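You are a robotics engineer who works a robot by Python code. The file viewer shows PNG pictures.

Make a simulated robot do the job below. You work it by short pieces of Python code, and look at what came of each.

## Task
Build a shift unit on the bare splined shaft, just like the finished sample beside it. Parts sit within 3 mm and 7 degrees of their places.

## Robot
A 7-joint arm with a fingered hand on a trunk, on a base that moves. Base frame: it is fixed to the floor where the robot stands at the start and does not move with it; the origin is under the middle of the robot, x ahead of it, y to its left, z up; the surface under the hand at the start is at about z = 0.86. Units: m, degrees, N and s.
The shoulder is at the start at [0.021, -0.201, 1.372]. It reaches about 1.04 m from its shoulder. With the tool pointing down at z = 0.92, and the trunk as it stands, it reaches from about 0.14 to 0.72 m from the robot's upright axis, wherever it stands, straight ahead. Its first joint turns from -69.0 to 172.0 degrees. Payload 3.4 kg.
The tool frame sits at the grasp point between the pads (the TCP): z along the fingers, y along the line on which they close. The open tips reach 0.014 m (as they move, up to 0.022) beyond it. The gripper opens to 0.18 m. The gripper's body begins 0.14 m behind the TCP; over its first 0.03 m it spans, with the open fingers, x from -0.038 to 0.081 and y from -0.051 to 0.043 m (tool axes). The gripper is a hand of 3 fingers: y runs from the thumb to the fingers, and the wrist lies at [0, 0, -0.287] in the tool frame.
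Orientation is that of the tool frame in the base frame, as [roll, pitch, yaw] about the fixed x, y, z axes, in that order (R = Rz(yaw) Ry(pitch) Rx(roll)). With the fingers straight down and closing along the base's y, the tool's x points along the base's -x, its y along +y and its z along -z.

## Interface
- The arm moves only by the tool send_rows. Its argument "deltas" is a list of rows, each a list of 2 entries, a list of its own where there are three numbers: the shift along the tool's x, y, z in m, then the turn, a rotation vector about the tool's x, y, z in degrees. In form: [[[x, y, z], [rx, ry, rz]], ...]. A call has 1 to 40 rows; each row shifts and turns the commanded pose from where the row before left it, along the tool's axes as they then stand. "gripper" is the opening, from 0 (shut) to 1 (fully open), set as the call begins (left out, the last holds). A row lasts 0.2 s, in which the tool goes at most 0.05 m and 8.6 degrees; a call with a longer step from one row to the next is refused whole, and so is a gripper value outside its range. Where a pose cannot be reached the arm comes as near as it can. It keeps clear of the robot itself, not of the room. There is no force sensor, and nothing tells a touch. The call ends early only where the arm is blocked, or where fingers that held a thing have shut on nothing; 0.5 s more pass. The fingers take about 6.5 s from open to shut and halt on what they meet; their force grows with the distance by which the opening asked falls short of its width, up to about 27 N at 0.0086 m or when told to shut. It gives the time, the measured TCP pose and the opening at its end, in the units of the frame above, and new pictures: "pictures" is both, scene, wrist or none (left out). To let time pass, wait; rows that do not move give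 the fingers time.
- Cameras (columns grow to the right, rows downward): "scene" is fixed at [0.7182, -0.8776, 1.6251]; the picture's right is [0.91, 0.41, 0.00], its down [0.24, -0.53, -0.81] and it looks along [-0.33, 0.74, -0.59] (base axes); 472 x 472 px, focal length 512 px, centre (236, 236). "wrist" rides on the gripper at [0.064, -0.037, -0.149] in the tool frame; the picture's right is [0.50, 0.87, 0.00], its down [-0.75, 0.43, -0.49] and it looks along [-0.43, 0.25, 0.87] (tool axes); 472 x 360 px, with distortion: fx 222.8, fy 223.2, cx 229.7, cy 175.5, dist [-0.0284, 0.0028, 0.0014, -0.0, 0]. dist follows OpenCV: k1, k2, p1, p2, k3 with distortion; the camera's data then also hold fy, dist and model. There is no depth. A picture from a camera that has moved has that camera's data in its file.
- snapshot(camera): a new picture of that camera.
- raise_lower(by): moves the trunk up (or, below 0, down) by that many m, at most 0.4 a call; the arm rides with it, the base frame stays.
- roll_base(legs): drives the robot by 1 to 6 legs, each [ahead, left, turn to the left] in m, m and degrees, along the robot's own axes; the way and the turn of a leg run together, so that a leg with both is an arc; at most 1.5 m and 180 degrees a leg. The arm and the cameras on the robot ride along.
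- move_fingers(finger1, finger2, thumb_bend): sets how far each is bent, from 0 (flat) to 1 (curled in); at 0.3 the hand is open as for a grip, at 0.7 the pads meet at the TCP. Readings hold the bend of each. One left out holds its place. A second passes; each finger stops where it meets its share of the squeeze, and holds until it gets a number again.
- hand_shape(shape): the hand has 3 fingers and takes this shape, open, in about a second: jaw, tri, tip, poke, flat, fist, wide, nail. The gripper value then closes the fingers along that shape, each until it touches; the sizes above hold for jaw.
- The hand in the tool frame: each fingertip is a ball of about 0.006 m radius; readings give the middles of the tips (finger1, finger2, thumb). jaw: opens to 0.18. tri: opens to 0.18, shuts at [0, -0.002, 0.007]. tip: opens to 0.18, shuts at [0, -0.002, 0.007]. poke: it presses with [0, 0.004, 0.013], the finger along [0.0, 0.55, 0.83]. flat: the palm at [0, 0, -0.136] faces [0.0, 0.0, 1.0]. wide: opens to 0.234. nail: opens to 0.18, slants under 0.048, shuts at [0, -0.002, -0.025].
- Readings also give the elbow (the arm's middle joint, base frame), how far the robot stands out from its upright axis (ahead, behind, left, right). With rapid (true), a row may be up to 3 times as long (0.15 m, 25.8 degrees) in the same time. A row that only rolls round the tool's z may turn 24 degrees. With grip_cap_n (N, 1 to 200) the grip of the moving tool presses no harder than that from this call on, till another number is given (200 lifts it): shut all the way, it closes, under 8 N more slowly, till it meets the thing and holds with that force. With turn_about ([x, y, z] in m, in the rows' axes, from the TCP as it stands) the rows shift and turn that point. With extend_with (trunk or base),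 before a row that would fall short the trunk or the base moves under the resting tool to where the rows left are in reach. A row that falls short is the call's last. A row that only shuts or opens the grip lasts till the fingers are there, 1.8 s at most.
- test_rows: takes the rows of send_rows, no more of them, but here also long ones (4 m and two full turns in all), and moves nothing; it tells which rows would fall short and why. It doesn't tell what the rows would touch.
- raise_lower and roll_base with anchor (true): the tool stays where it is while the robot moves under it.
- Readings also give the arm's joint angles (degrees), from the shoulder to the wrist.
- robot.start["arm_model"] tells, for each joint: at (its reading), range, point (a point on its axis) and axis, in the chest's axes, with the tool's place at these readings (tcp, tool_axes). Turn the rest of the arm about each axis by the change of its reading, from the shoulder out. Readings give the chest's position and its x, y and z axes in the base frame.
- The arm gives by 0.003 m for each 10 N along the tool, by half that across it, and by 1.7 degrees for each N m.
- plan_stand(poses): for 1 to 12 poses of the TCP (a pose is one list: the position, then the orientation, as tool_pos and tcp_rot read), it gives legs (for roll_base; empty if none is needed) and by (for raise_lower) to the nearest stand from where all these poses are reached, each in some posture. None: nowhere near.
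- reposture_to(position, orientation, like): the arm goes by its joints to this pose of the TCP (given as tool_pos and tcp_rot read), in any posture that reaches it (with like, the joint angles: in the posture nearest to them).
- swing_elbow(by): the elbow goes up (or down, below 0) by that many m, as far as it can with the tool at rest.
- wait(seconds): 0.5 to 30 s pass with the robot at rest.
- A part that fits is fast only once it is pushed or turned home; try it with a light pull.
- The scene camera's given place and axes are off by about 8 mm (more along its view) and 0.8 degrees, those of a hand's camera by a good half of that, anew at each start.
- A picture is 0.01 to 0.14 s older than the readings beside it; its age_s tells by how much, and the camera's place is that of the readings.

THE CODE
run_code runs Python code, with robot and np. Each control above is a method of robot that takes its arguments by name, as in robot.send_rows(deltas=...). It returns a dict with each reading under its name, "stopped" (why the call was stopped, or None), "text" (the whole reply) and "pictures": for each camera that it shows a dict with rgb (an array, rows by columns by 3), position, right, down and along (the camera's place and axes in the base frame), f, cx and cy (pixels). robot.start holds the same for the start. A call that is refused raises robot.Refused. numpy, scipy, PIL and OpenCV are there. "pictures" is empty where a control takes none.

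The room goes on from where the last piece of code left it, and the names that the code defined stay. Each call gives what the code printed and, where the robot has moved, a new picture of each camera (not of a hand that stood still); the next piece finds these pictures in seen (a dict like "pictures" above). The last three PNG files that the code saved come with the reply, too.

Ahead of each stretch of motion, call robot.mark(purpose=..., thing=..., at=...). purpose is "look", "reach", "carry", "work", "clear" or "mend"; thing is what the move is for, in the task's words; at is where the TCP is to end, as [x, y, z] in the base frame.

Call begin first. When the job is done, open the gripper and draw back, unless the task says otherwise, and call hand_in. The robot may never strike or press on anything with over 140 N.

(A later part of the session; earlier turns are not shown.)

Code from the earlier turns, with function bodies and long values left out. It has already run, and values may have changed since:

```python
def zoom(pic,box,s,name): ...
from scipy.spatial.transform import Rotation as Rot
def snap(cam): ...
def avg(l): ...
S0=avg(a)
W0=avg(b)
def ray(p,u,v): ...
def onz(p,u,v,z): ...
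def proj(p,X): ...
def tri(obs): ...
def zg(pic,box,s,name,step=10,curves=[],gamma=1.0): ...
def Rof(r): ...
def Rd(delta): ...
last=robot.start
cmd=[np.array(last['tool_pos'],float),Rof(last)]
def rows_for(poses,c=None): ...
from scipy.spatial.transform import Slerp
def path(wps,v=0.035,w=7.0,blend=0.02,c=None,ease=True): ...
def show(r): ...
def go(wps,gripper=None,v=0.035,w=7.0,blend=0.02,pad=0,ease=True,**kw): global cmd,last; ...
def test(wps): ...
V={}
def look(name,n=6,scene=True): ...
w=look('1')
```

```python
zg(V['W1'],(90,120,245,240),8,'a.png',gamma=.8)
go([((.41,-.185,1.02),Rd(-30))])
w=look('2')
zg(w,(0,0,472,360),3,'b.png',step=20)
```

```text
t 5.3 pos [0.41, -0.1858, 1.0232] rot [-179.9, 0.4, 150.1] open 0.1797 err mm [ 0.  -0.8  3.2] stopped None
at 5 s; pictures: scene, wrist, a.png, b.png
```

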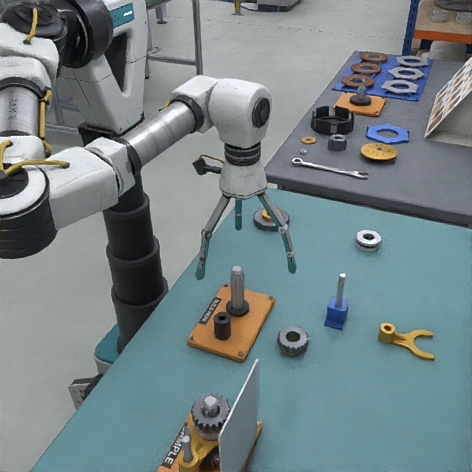

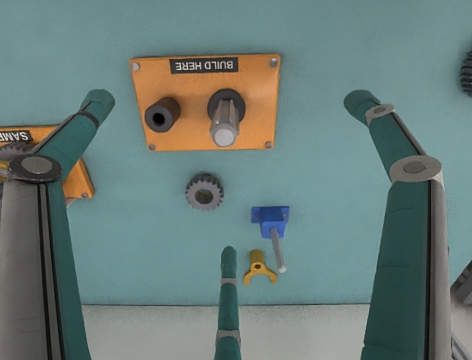

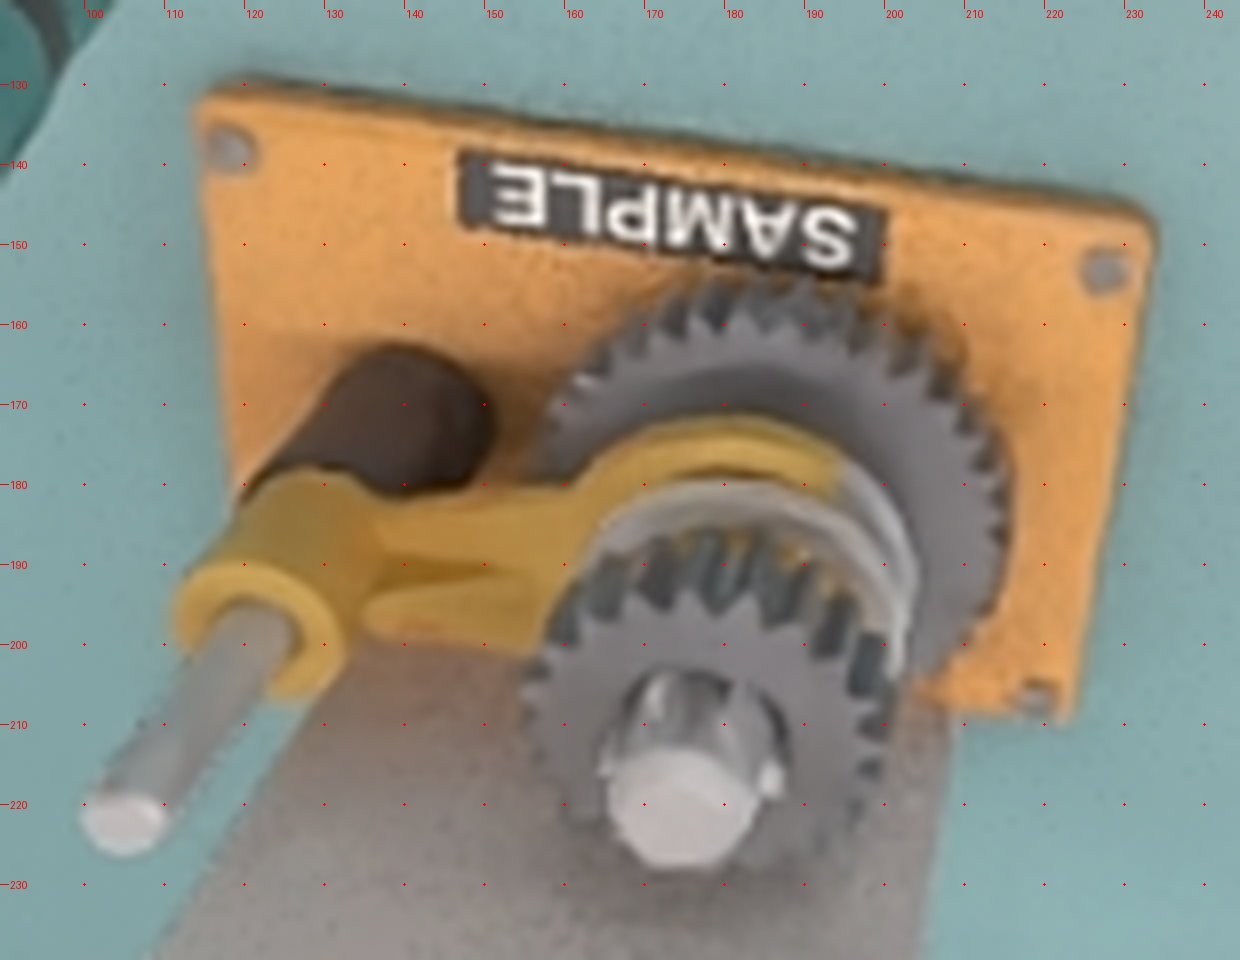

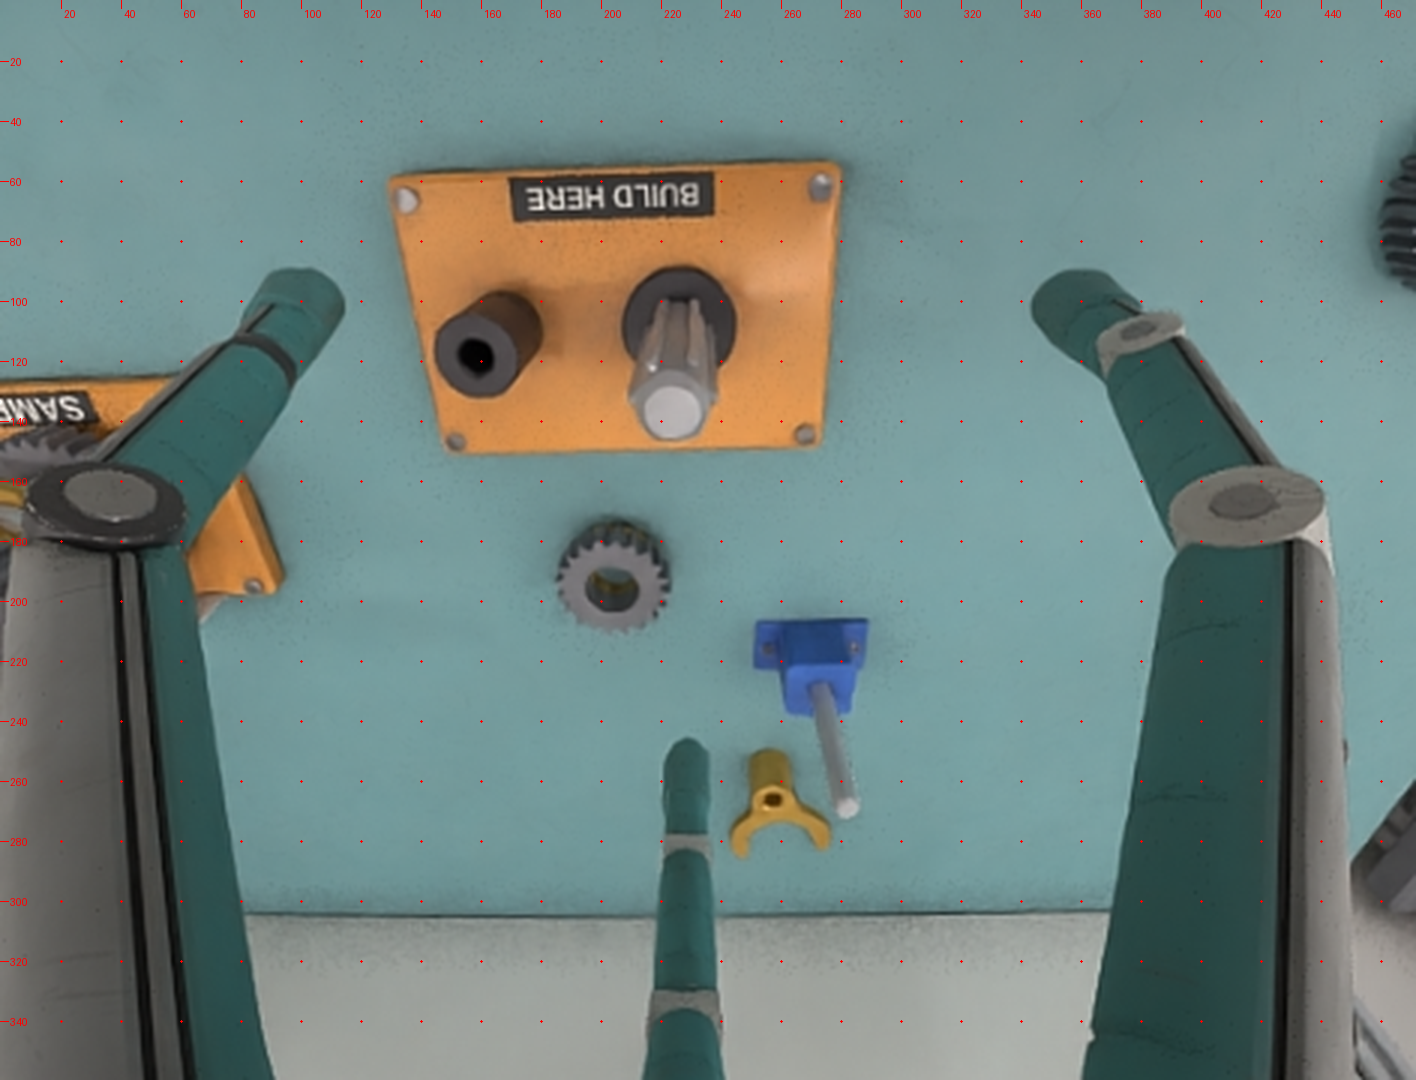

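```python
print(last['text'])
zg(V['W2'],(125,45,285,160),8,'a.png',gamma=.8)
zg(V['W2'],(180,165,300,295),8,'b.png',gamma=.8)
zg(V['W1'],(290,95,445,245),7,'c.png',gamma=.8)
for k in ('W0','W1','W2'):
    w=V[k];R=Rof(w['r']);print(R.inv().apply(w['position']-w['r']['tool_pos']).round(4),R.inv().apply([w['right'],w['down'],w['along']]).round(4).tolist())
r=robot.snapshot(camera='wrist');print(r['text'])
```

```text
time_s: 5.3
tool_pos: [0.41, -0.1858, 1.0232]
tcp_rot: [-179.9, 0.4, 150.1]
opening: 0.1797
shape: jaw
bend: [0.3, 0.3, 0.3]
fingertips: [[0.0834, 0.0475, 0.0069], [-0.0827, 0.0479, 0.0075], [-0.0001, -0.0957, 0.0067]]
joint angles: [64.8, 56.6, -73.8, 137.9, 76.3, -96.9, 18.4]
elbow: [0.241, -0.5041, 1.278]
joints allow a turn about the tool's z of: [160.0, -190.0]
trunk travel left (down, up): [-0.478, 0.065]
robot x, y, heading: [0.0004, -0.0004, -0.0]
stands out: [0.512, 0.256, 0.237, 0.586]
chest position: [0.0024, -0.0064, 1.3709]
chest axes: [[1.0, 0.0, -0.0045], [0.0, 1.0, 0.0045], [0.0045, -0.0045, 1.0]]
[ 0.0645 -0.0374 -0.1487] [[0.499, 0.8667, -0.0004], [-0.7552, 0.4345, -0.4908], [-0.425, 0.2452, 0.8713]]
[ 0.0642 -0.0371 -0.1487] [[0.5011, 0.8654, 0.0002], [-0.7529, 0.4361, -0.493], [-0.4267, 0.2469, 0.87]]
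[ 0.0649 -0.0376 -0.1467] [[0.4998, 0.8661, -0.0012], [-0.754, 0.4344, -0.4928], [-0.4263, 0.2472, 0.8702]]
taken
at 5 s; pictures: a.png, b.png, c.png
```

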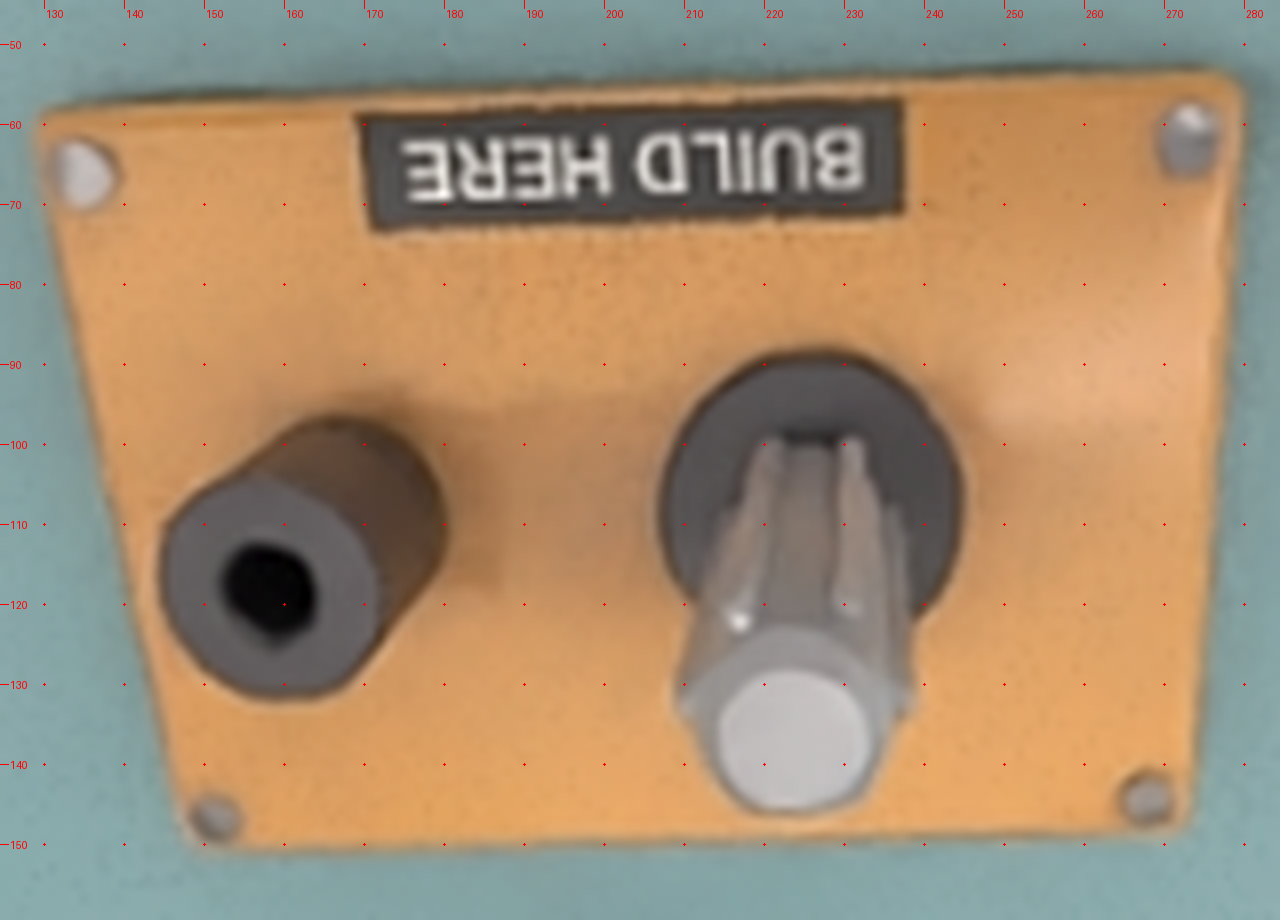

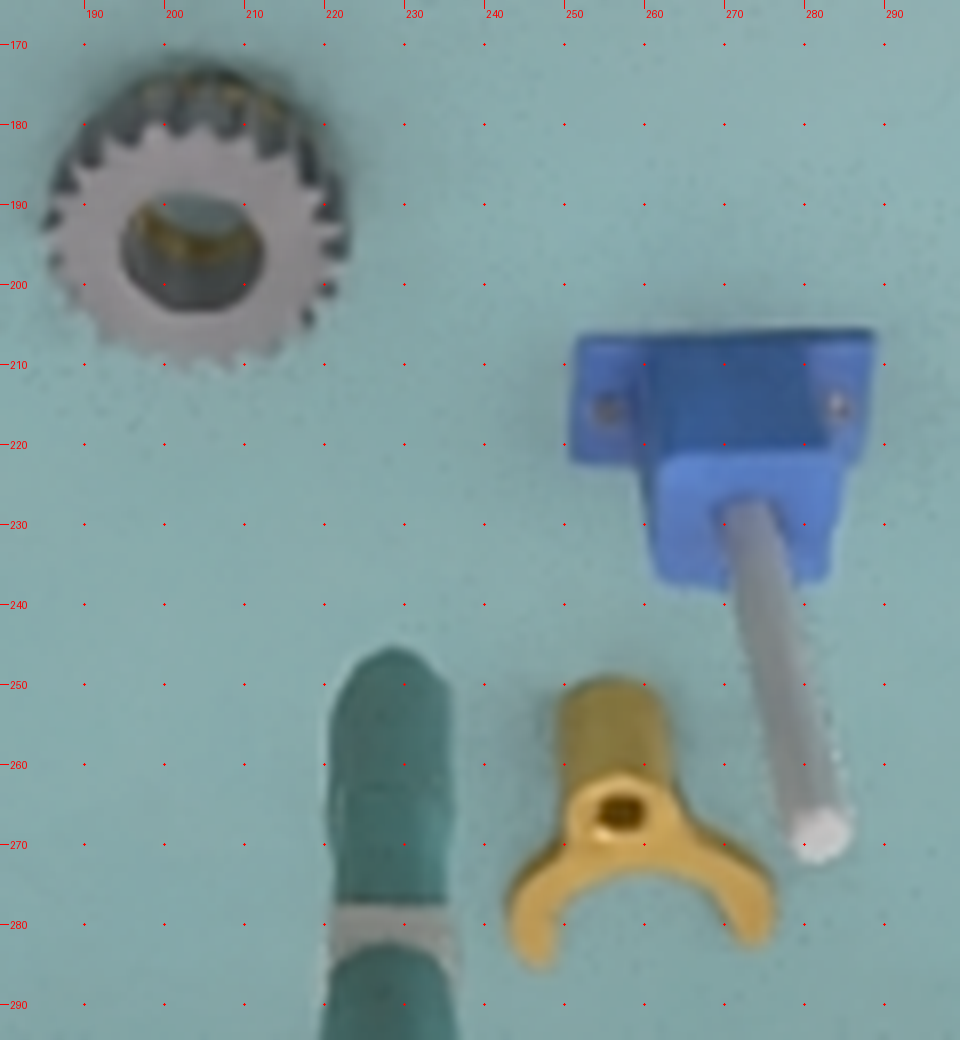

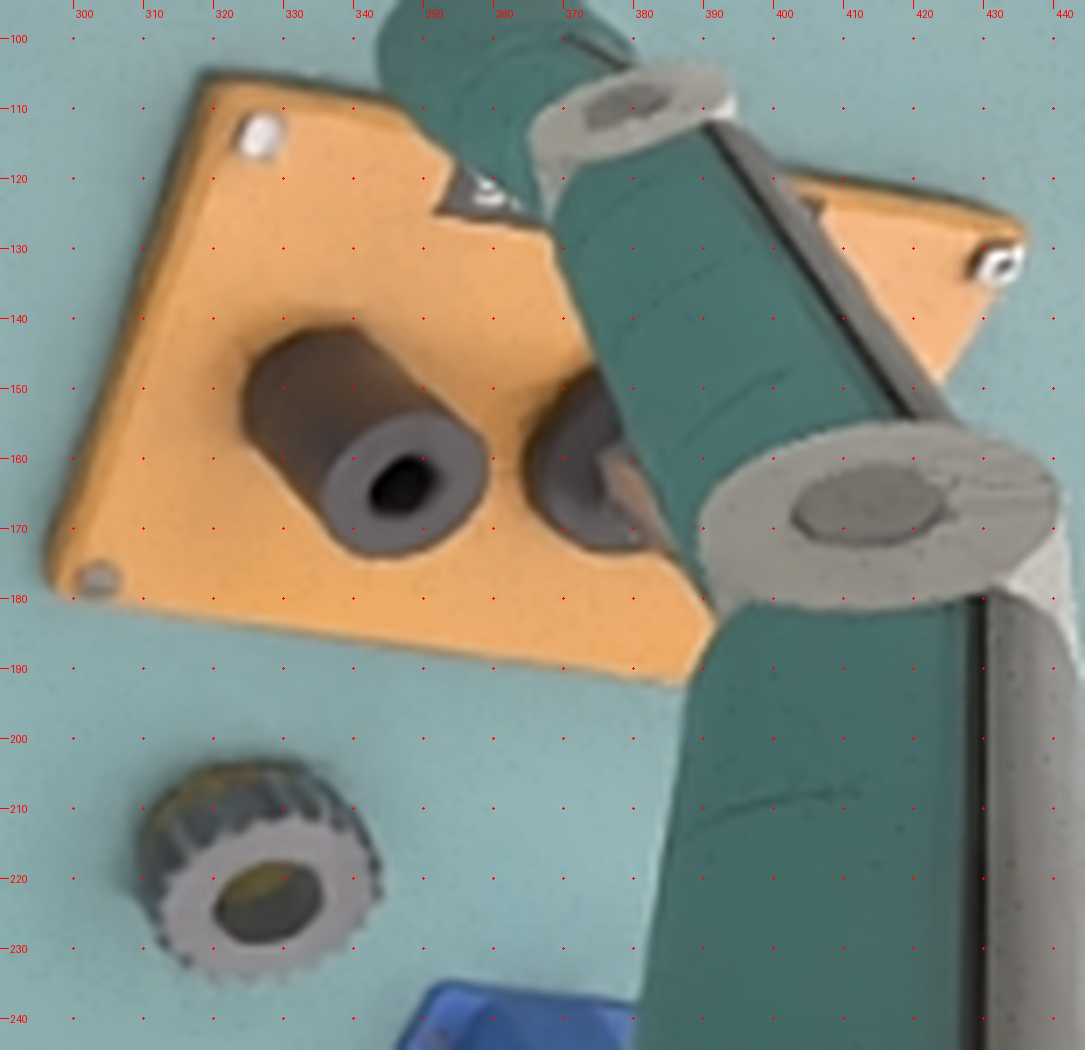

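```python
from scipy.optimize import least_squares
tc=np.array([0.0644,-0.0372,-0.1487]); 
Rc=Rot.from_matrix(np.array([[0.5,0.8660,0],[-0.7540,0.4353,-0.4919],[-0.4260,0.2460,0.8706]]).T)
def camR(p): return Rot.from_matrix(np.array([p['right'],p['down'],p['along']]).T)
def toolof(p):
    R=camR(p)*Rc.inv(); return p['position']-R.apply(tc),R
def corr(p,x):
    q=dict(p);R=camR(p);q['position']=p['position']+R.apply(x[:3]);M=(R*Rot.from_rotvec(x[3:6])).as_matrix()
    q['right'],q['down'],q['along']=M.T; return q
OB={
's1':{'S0':(190.7,337),'W0':(329.7,178.7),'W1':(326.7,113.9),'W2':(135,66.3)},
's2':{'S0':(240.3,352.7),'W0':(299.6,212),'W1':(303.5,177.3),'W2':(151.4,146.7)},
's3':{'S0':(270.3,297.3),'W0':(351.5,236.5),'W2':(267.8,144.2)},
's4':{'S0':(225,284.7),'W0':(382.7,208),'W1':(432,132),'W2':(273,62)},
'boss':{'S0':(221.5,317.6),'W0':(332.7,214.2),'W1':(347.3,163.8),'W2':(158.1,118.1)},
'shaft':{'S0':(236.6,268),'W0':(375,249.7),'W2':(223.7,136.8)},
'sg':{'S0':(292.5,336),'W0':(303.2,246.5),'W1':(327.8,223.3),'W2':(203.6,196)},
'smp':{'S0':(209.8,400.4),'W0':(222.5,222),'W1':(174.3,221.5)},
'smprail':{'S0':(185.3,438.3),'W0':(181.8,211.7),'W1':(105,222.7)},
'rail':{'S0':(342,274.5),'W0':(333,303.7),'W2':(282,269)},
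'fork':{'S0':(387,327.5),'W0':(292.7,291.8),'W1':(339.2,285),'W2':(257.1,266)},
'p1':{'W0':(188.3,148.2),'W1':(118.3,138.1)},
'p4':{'W0':(259.2,182.2),'W1':(227.4,153.3)},
'p3':{'W1':(218.8,206.7),'W2':(84,195)},
'l1':{'S0':(204.8,323.8),'W0':(341.4,189.6),'W1':(351.3,125),'W2':(170.8,73.7)},
'l2':{'S0':(221.3,298.6),'W0':(367.7,203.3),'W2':(237.6,71.2)},
'l3':{'S0':(215,296.2),'W0':(372.3,198.6),'W2':(237.6,56.8)},
'l4':{'S0':(197.8,322),'W0':(345.8,184.6),'W2':(168.8,58.8)},
'sign1':{'S0':(219.5,436),'W0':(150,261.3)},
'sign2':{'S0':(256.8,359),'W1':(194.7,317)},
}
TOB=[] # (view, point in tool frame, pixel, sigma)
CAL={'S':np.zeros(6),'W':np.zeros(6)};PV={};PT={}
def C(name,pv=True):
    return corr(V[name],CAL[name[0]]+(PV.get(name,0) if pv else 0))
def ba(verbose=True):
    names=list(OB);wv=sorted({v for o in OB.values() for v in o if v[0]=='W'})
    x0=np.concatenate([CAL['S'],CAL['W']]+[np.zeros(6)]*len(wv)+[tri([(C(v),*uv) for v,uv in OB[n].items()])[0] for n in names])
    def unpack(x):
        cams={'S0':corr(V['S0'],x[:6])}
        for i,v in enumerate(wv): cams[v]=corr(V[v],x[6:12]+x[12+6*i:18+6*i])
        return cams,x[12+6*len(wv):].reshape(-1,3)
    def f(x):
        cams,P=unpack(x);r=[]
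        for n,X in zip(names,P):
            for v,uv in OB[n].items(): r+=list((proj(cams[v],X)[0]-uv)/.35)
        r+=list(x[:3]/[.005,.005,.009])+list(x[3:6]/.009)+list(x[6:9]/[.003,.003,.005])+list(x[9:12]/.005)
        for i in range(len(wv)): r+=list(x[12+6*i:15+6*i]/.0003)+list(x[15+6*i:18+6*i]/.0012)
        z=[P[names.index(k)][2] for k in ('s1','s2','s3','s4','p1','p3','p4')]; r+=list((np.array(z)-np.mean(z))/.0004)
        for v,pt,uv,s in TOB:
            p,R=toolof(V['W'+v[1:]]);c=cams['S0'] if v[0]=='S' else corr(V[v],x[6:12])
            r+=list((proj(c,p+R.apply(pt))[0]-uv)/s)
        return np.array(r)
    s=least_squares(f,x0,x_scale=.001,loss='soft_l1');x=s.x
    sd=np.sqrt(np.diag(np.linalg.inv(s.jac.T@s.jac)))
    CAL['S']=x[:6];CAL['W']=x[6:12]
    for i,v in enumerate(wv):PV[v]=x[12+6*i:18+6*i]
    cams,P=unpack(x)
    print('cost',s.cost,len(s.fun)-len(x));print('S',(x[:3]*1e3).round(1),np.degrees(x[3:6]).round(2));print('W',(x[6:9]*1e3).round(1),np.degrees(x[9:12]).round(2),'sd',(sd[6:9]*1e3).round(1),np.degrees(sd[9:12]).round(2))
    for n,X in zip(names,P):
        PT[n]=X
        if verbose: print(n,X.round(4),{v:(proj(cams[v],X)[0]-uv).round(1).tolist() for v,uv in OB[n].items()})
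ba()
p,R=toolof(V['W2']);print(p,R.as_euler('xyz',degrees=True))
tips=p+R.apply(last['fingertips']);print(proj(C('W2',False),tips),proj(C('S2'),tips))
zg(C('S2'),(185,195,310,295),9,'a.png',curves=[t[None] for t in tips])
```

```text
cost 16.3459498817525 71
S [2.3 0.3 4.3] [-0.66 -0.82  0.28]
W [ 0.7 -0.4 -1.6] [-0.4  -0.21 -0.12] sd [2.4 2.6 3.9] [0.19 0.14 0.16]
s1 [ 0.3524 -0.2986  0.8832] {'S0': [0.4, -0.0], 'W0': [-0.1, -0.1], 'W1': [0.0, 0.1], 'W2': [-0.1, -0.2]}
s2 [ 0.4548 -0.2964  0.8833] {'S0': [-0.0, 0.3], 'W0': [0.1, 0.1], 'W1': [0.0, -0.0], 'W2': [0.0, 0.0]}
s3 [ 0.4506 -0.1343  0.8831] {'S0': [-0.1, -0.2], 'W0': [0.0, 0.1], 'W2': [-0.1, 0.1]}
s4 [ 0.3482 -0.1368  0.8833] {'S0': [0.3, -0.1], 'W0': [0.5, -0.2], 'W1': [-0.5, 0.1], 'W2': [0.0, -0.1]}
boss [ 0.4025 -0.2662  0.9265] {'S0': [-0.2, -0.2], 'W0': [-0.0, -0.2], 'W1': [-0.0, -0.1], 'W2': [0.1, 0.3]}
shaft [ 0.4006 -0.1912  0.9894] {'S0': [-0.1, -0.0], 'W0': [-0.0, -0.0], 'W2': [0.0, 0.1]}
sg [ 0.5316 -0.2266  0.8928] {'S0': [-0.1, 0.1], 'W0': [-0.1, 0.0], 'W1': [0.2, -0.0], 'W2': [0.0, 0.1]}
smp [ 0.4879 -0.4775  0.988 ] {'S0': [-0.2, 0.3], 'W0': [0.3, 0.2], 'W1': [0.0, 0.0]}
smprail [ 0.4902 -0.5521  1.0028] {'S0': [0.1, -0.1], 'W0': [-0.1, -0.1], 'W1': [-0.0, -0.1]}
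rail [ 0.5881 -0.1165  0.9783] {'S0': [-0.0, 0.2], 'W0': [0.2, 0.4], 'W2': [-0.0, -0.1]}
fork [ 0.6902 -0.1349  0.8952] {'S0': [-0.0, -0.0], 'W0': [-0.0, -0.1], 'W1': [-0.0, -0.0], 'W2': [0.0, 0.1]}
p1 [ 0.4397 -0.5853  0.8832] {'W0': [-0.0, -0.0], 'W1': [0.0, -0.0]}
p4 [ 0.4353 -0.4233  0.8833] {'W0': [-0.5, -0.0], 'W1': [0.2, -0.1]}
p3 [ 0.5378 -0.4207  0.8831] {'W1': [0.1, 0.3], 'W2': [-0.1, -0.1]}
l1 [ 0.3608 -0.2573  0.8829] {'S0': [0.1, 0.2], 'W0': [-0.3, 0.0], 'W1': [0.3, 0.1], 'W2': [-0.1, -0.2]}
l2 [ 0.3583 -0.1776  0.8818] {'S0': [0.0, -0.2], 'W0': [-0.5, 0.0], 'W2': [0.0, -0.1]}
l3 [ 0.3432 -0.1778  0.8822] {'S0': [-0.2, 0.1], 'W0': [0.1, 0.1], 'W2': [0.1, 0.1]}
l4 [ 0.3452 -0.2577  0.8825] {'S0': [-0.0, -0.1], 'W0': [0.2, -0.4], 'W2': [-0.0, 0.2]}
sign1 [ 0.5489 -0.5649  1.0643] {'S0': [-0.0, 0.1], 'W0': [0.1, 0.1]}
sign2 [ 0.5447 -0.4372  1.0641] {'S0': [0.2, -0.5], 'W1': [-0.2, -0.2]}
[ 0.40948895 -0.18574239  1.0212628 ] [-179.98591466    0.4163848   150.08570591]
[[351.82543755  95.08569881]
 [229.82471265 245.79829454]
 [107.99781796  96.05999636]] [[236.50907206 228.27451018]
 [289.68930441 270.45906592]
 [198.95399681 277.14155942]]
at 5 s; pictures: a.png
```

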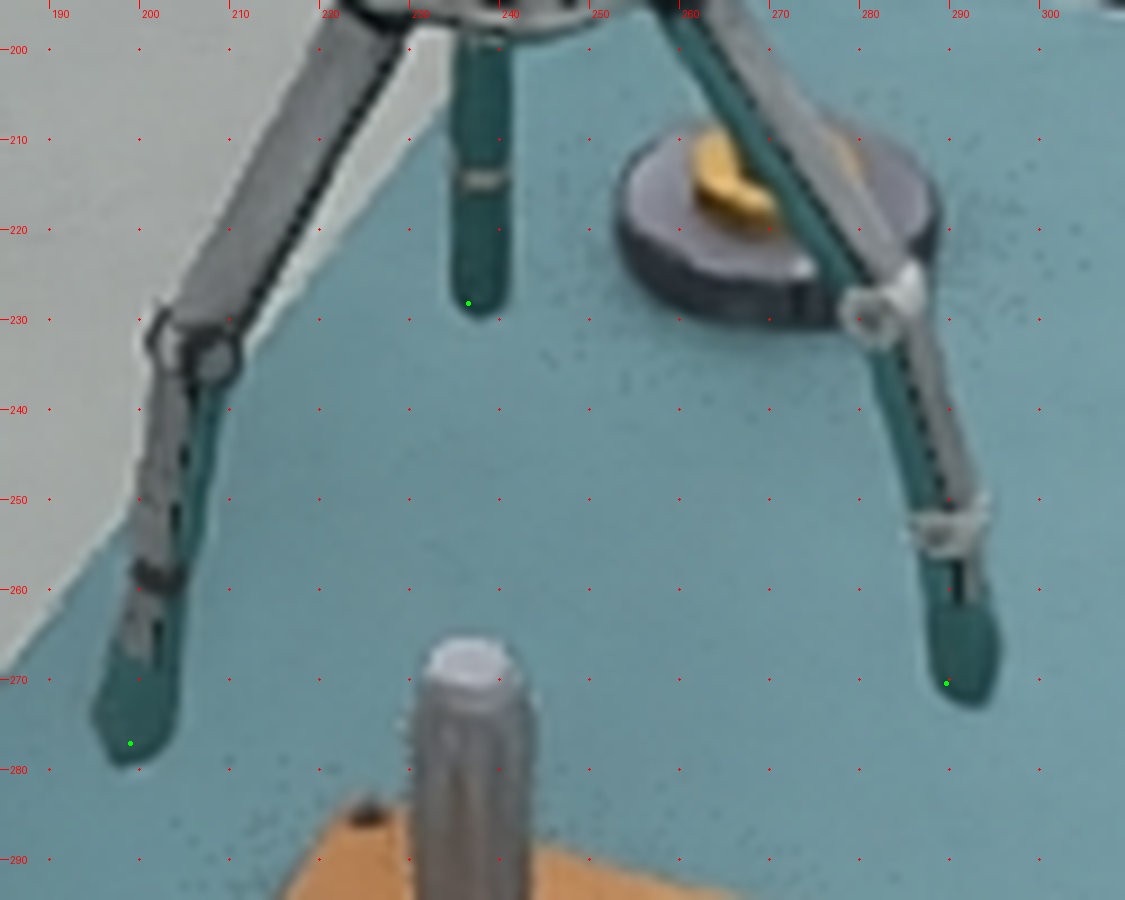

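```python
zg(V['S1'],(90,255,235,370),8,'a.png',gamma=.8)
zg(V['W2'],(0,80,125,195),8,'b.png',gamma=.8)
zg(V['W2'],(200,235,260,360),8,'c.png',gamma=.8)
```

```text
at 5 s; pictures: a.png, b.png, c.png
```

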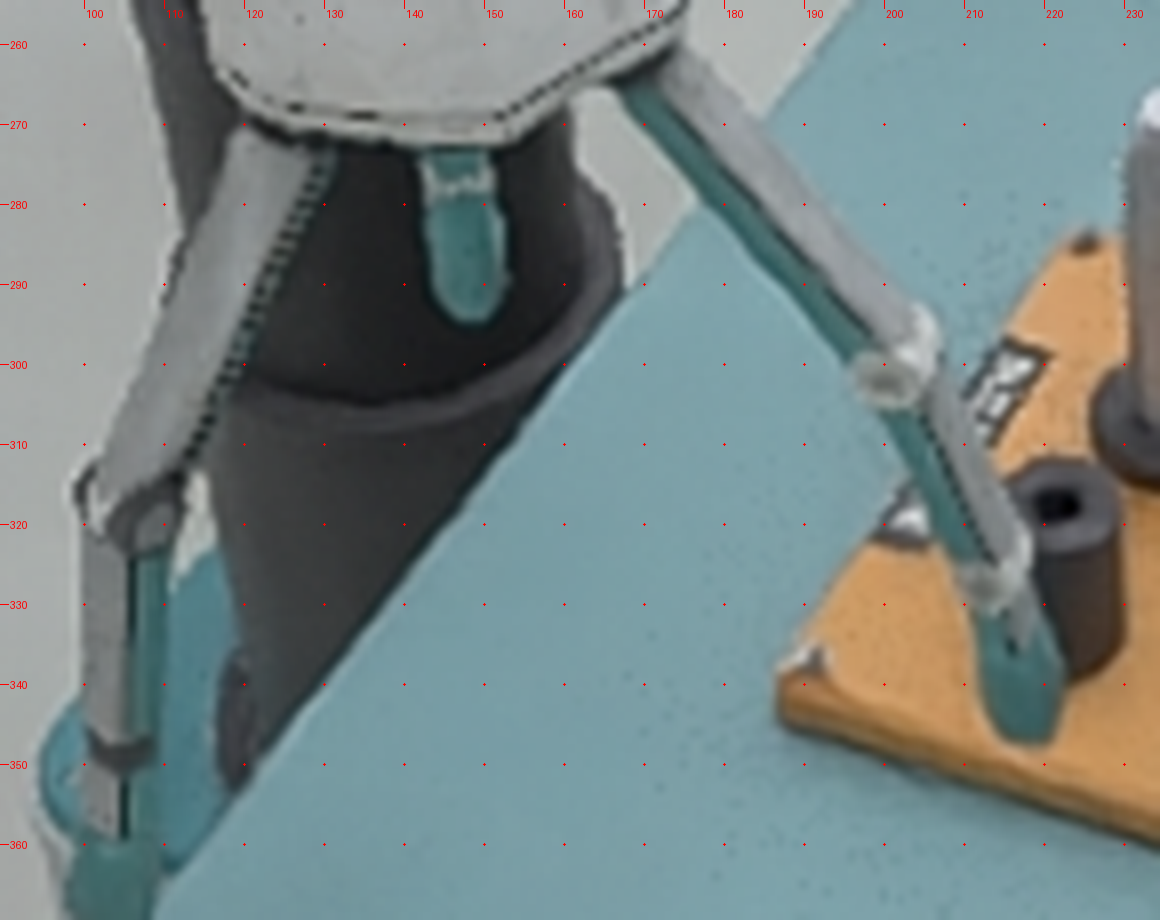

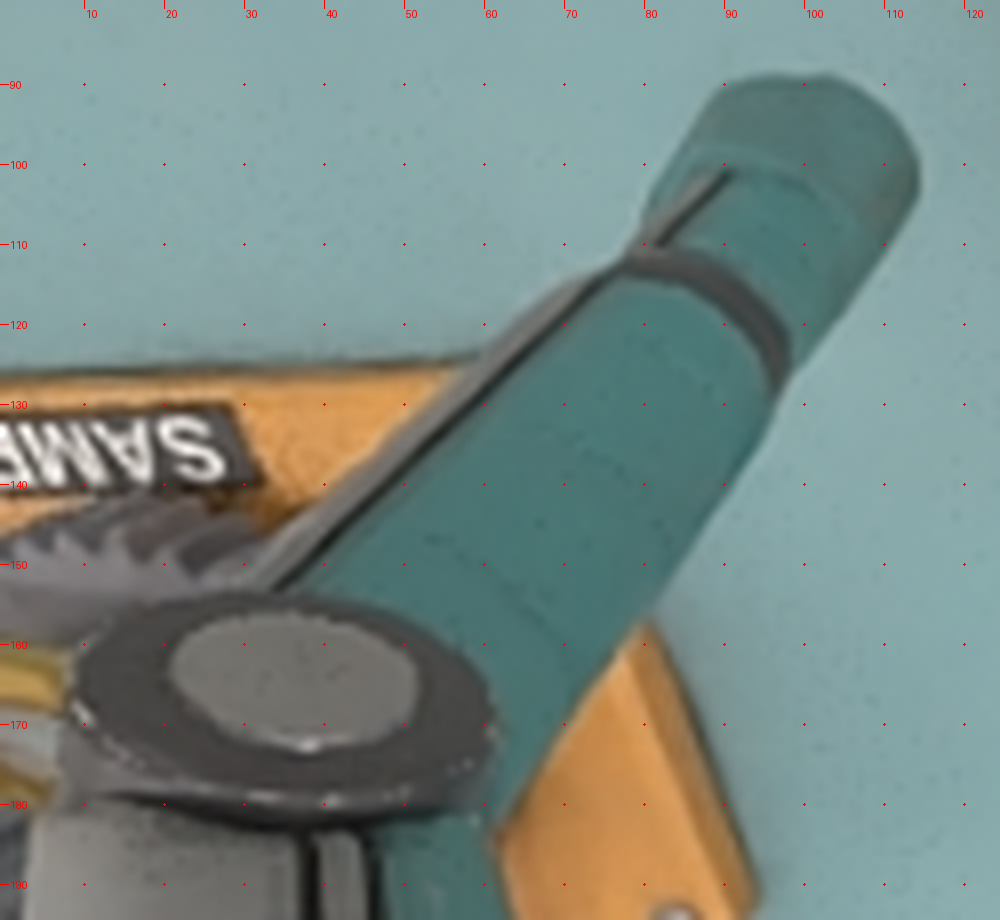

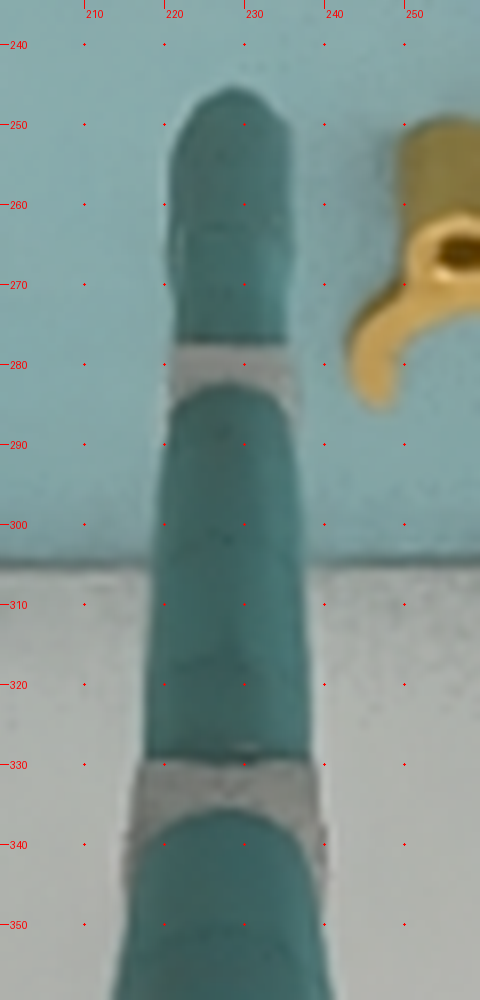

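```python
ft=np.array(robot.start['fingertips'])
TOB=[('W2',ft[0],(353.5,100),2.),('W2',ft[1],(228.5,251.8),1.5),('W2',ft[2],(104.5,99.5),2.),
('S2',ft[0],(237.8,226.5),1),('S2',ft[1],(291.8,269.3),1),('S2',ft[2],(199,275.5),1),('S1',ft[0],(147.8,290.7),1),('S1',ft[1],(217.3,342.8),1),('S0',ft[0],(32,293.3),1),('S0',ft[1],(133.3,329),1)]
FOB=[(0,'W2',0,(413.8,166.7),1.),(1,'W2',0,(379,109.7),1.),(0,'S0',1,(106,285),.5),(1,'S0',1,(125.2,312.7),.5),(0,'S2',1,(281.2,229.7),.5),(1,'S2',1,(288.7,254.2),.5),(0,'S1',1,(200.2,301.8),.5),(1,'S1',1,(212.5,328),.5)]
def fpt(q,fi):
    er=ft[fi]*[1,1,0];er=er/np.linalg.norm(er);el=np.array([er[1],-er[0],0])*(1 if fi==0 else -1)
    return q[0]*er+q[1]*el+[0,0,q[2]]
def ba(verbose=True):
    names=list(OB);wv=sorted({v for o in OB.values() for v in o if v[0]=='W'})
    x0=np.concatenate([CAL['S'],CAL['W']]+[np.zeros(6)]*len(wv)+[tri([(C(v),*uv) for v,uv in OB[n].items()])[0] for n in names]+[[.08,.008,-.07,.095,.007,-.02]])
    def unpack(x):
        cams={'S0':corr(V['S0'],x[:6])}
        for i,v in enumerate(wv): cams[v]=corr(V[v],x[6:12]+x[12+6*i:18+6*i])
        return cams,x[12+6*len(wv):-6].reshape(-1,3)
    def f(x):
        cams,P=unpack(x);r=[]
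        for n,X in zip(names,P):
            for v,uv in OB[n].items(): r+=list((proj(cams[v],X)[0]-uv)/.3)
        r+=list(x[:3]/[.006,.006,.01])+list(x[3:6]/.01)+list(x[6:9]/[.004,.004,.005])+list(x[9:12]/.006)
        for i in range(len(wv)): r+=list(x[12+6*i:15+6*i]/.0003)+list(x[15+6*i:18+6*i]/.0012)
        z=[P[names.index(k)][2] for k in ('s1','s2','s3','s4','p1','p3','p4')]; r+=list((np.array(z)-np.mean(z))/.0004)
        Q=x[-6:].reshape(2,3);r+=[(Q[0,1]-.0085)/.0005,(Q[1,1]-.0076)/.0005]
        for v,pt,uv,s in TOB+[(v,fpt(Q[j],fi),uv,s) for j,v,fi,uv,s in FOB]:
            p,R=toolof(V['W'+v[1:]]);c=cams['S0'] if v[0]=='S' else corr(V[v],x[6:12])
            r+=list((proj(c,p+R.apply(pt))[0]-uv)/s)
        return np.array(r)
    s=least_squares(f,x0,x_scale=.001,loss='soft_l1');x=s.x
    sd=np.sqrt(np.diag(np.linalg.inv(s.jac.T@s.jac)))
    CAL['S']=x[:6];CAL['W']=x[6:12]
    for i,v in enumerate(wv):PV[v]=x[12+6*i:18+6*i]
    cams,P=unpack(x)
    print('cost',s.cost,len(s.fun)-len(x));print('S',(x[:3]*1e3).round(1),np.degrees(x[3:6]).round(2));print('W',(x[6:9]*1e3).round(1),np.degrees(x[9:12]).round(2),'sd',(sd[6:9]*1e3).round(1),np.degrees(sd[9:12]).round(2))
    print('finger',x[-6:].round(4),s.fun[-2*(len(TOB)+len(FOB)):].round(1))
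    for n,X in zip(names,P):
        PT[n]=X
        if verbose: print(n,X.round(4),{v:(proj(cams[v],X)[0]-uv).round(1).tolist() for v,uv in OB[n].items()})
ba()
def circ(c,r,n=72,a0=0,a1=360,R=None):
    a=np.radians(np.linspace(a0,a1,n+1)); X=r*np.stack([np.cos(a),np.sin(a),0*a],1)
    return np.array(c)+(X if R is None else R.apply(X))
print(tri([(C('S0'),271,212.5),(C('W0'),460,251.5)]))
print(onz(C('S0'),271,212.5,PT['sg'][2]),onz(C('S0'),368.3,236,PT['sg'][2]))
```

```text
cost 26.69566393754429 103
S [-0.1  2.2  7.1] [-0.74 -0.83  0.08]
W [ 1.4 -6.1  1.5] [-0.62 -0.21 -0.27] sd [0.8 0.6 0.8] [0.14 0.1  0.11]
finger [ 0.0762  0.0085 -0.0805  0.092   0.0074 -0.0318] [ 0.1  0.8  0.2 -0.1 -0.   1.2 -0.   0.2 -0.7 -0.3  1.1 -0.1  0.3 -0.6
 -0.6 -0.1  0.7  0.6 -0.4  1.3 -0.1 -0.2 -0.4 -0.8  0.4 -0.3  0.6  0.3
  0.3  0.1  0.4 -0.6 -0.9 -0.3 -0.8 -1. ]
s1 [ 0.35   -0.2983  0.8776] {'S0': [0.4, -0.0], 'W0': [-0.0, -0.0], 'W1': [0.0, 0.1], 'W2': [-0.1, -0.2]}
s2 [ 0.4526 -0.2959  0.8778] {'S0': [-0.0, 0.3], 'W0': [0.1, 0.1], 'W1': [0.0, -0.0], 'W2': [0.0, 0.0]}
s3 [ 0.448  -0.1335  0.8776] {'S0': [-0.1, -0.1], 'W0': [-0.0, -0.0], 'W2': [-0.0, 0.1]}
s4 [ 0.3454 -0.1364  0.8778] {'S0': [0.3, -0.1], 'W0': [0.5, -0.1], 'W1': [-0.4, 0.1], 'W2': [0.0, -0.1]}
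boss [ 0.4    -0.2657  0.9209] {'S0': [-0.2, -0.1], 'W0': [-0.0, -0.2], 'W1': [-0.0, -0.0], 'W2': [0.1, 0.2]}
shaft [ 0.3977 -0.1905  0.984 ] {'S0': [-0.1, -0.0], 'W0': [-0.0, -0.0], 'W2': [0.0, 0.0]}
sg [ 0.5294 -0.2258  0.8877] {'S0': [-0.1, 0.1], 'W0': [-0.1, 0.0], 'W1': [0.2, -0.0], 'W2': [0.0, 0.1]}
smp [ 0.4858 -0.4773  0.9828] {'S0': [-0.2, 0.3], 'W0': [0.4, 0.2], 'W1': [-0.0, 0.0]}
smprail [ 0.4883 -0.552   0.9977] {'S0': [0.1, -0.0], 'W0': [-0.0, -0.0], 'W1': [-0.0, -0.0]}
rail [ 0.5854 -0.1153  0.9734] {'S0': [-0.0, 0.2], 'W0': [0.1, 0.3], 'W2': [0.0, -0.0]}
fork [ 0.688  -0.1336  0.8906] {'S0': [-0.0, -0.0], 'W0': [-0.1, -0.2], 'W1': [0.0, -0.1], 'W2': [0.0, 0.2]}
p1 [ 0.4381 -0.5855  0.8777] {'W0': [0.0, -0.0], 'W1': [-0.0, 0.0]}
p4 [ 0.4333 -0.423   0.8778] {'W0': [-0.5, 0.0], 'W1': [0.2, -0.1]}
p3 [ 0.5363 -0.4204  0.8777] {'W1': [0.0, 0.2], 'W2': [-0.0, -0.2]}
l1 [ 0.3583 -0.2569  0.8772] {'S0': [0.1, 0.2], 'W0': [-0.3, 0.0], 'W1': [0.3, 0.1], 'W2': [-0.1, -0.2]}
l2 [ 0.3557 -0.1771  0.8762] {'S0': [0.0, -0.2], 'W0': [-0.5, 0.1], 'W2': [0.0, -0.1]}
l3 [ 0.3405 -0.1774  0.8766] {'S0': [-0.2, 0.1], 'W0': [0.0, 0.1], 'W2': [0.1, 0.0]}
l4 [ 0.3427 -0.2574  0.8768] {'S0': [0.0, -0.0], 'W0': [0.2, -0.4], 'W2': [-0.0, 0.2]}
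sign1 [ 0.5469 -0.5647  1.0596] {'S0': [-0.1, 0.1], 'W0': [0.1, 0.1]}
sign2 [ 0.5423 -0.4367  1.0594] {'S0': [0.2, -0.6], 'W1': [-0.2, -0.2]}
(array([0.33810605, 0.15030871, 0.88601515]), [array([0. , 0.1]), array([0.1, 0.1])])
[0.33881542 0.14829163 0.88774824] [0.58795654 0.14829667 0.88774824]
at 5 s; pictures: none, as the robot has not moved
```

```python
robot.mark(purpose='reach',thing='big gear',at=[0.338,0.150,0.888])
go([((.39,-.02,1.02),Rd(10)),((.338,.150,.965),Rd(60)),((.338,.150,.93),Rd(60),.02)],gripper=0.62,blend=.03)
w=look('3');print(last['text']);print(toolof(w)[0])
zg(w,(100,60,360,280),5,'a.png',step=20,gamma=.8)
zg(V['S3'],(225,150,320,245),10,'b.png',gamma=.8)
```

```text
t 9.3 pos [0.3369, 0.15, 0.9308] rot [-179.8, 0.0, -120.0] open 0.1123 err mm [-1.1  0.   0.8] stopped None
time_s: 9.3
tool_pos: [0.3369, 0.15, 0.9308]
tcp_rot: [-179.8, 0.0, -120.0]
opening: 0.1123
shape: jaw
bend: [0.45, 0.45, 0.45]
fingertips: [[0.0526, 0.031, 0.0081], [-0.0536, 0.0311, 0.0074], [-0.0005, -0.0614, 0.0081]]
joint angles: [66.9, 6.6, -96.5, 117.2, 65.2, -92.9, -38.6]
elbow: [0.3752, -0.2142, 1.2165]
joints allow a turn about the tool's z of: [220.0, -140.0]
trunk travel left (down, up): [-0.478, 0.065]
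robot x, y, heading: [0.0003, -0.0004, -0.0]
stands out: [0.458, 0.256, 0.237, 0.287]
chest position: [0.0041, -0.0033, 1.3707]
chest axes: [[1.0, 0.0001, -0.0049], [0.0, 1.0, 0.0016], [0.0049, -0.0016, 1.0]]
[0.33888564 0.15117827 0.93010398]
at 9 s; pictures: scene, wrist, a.png, b.png
```

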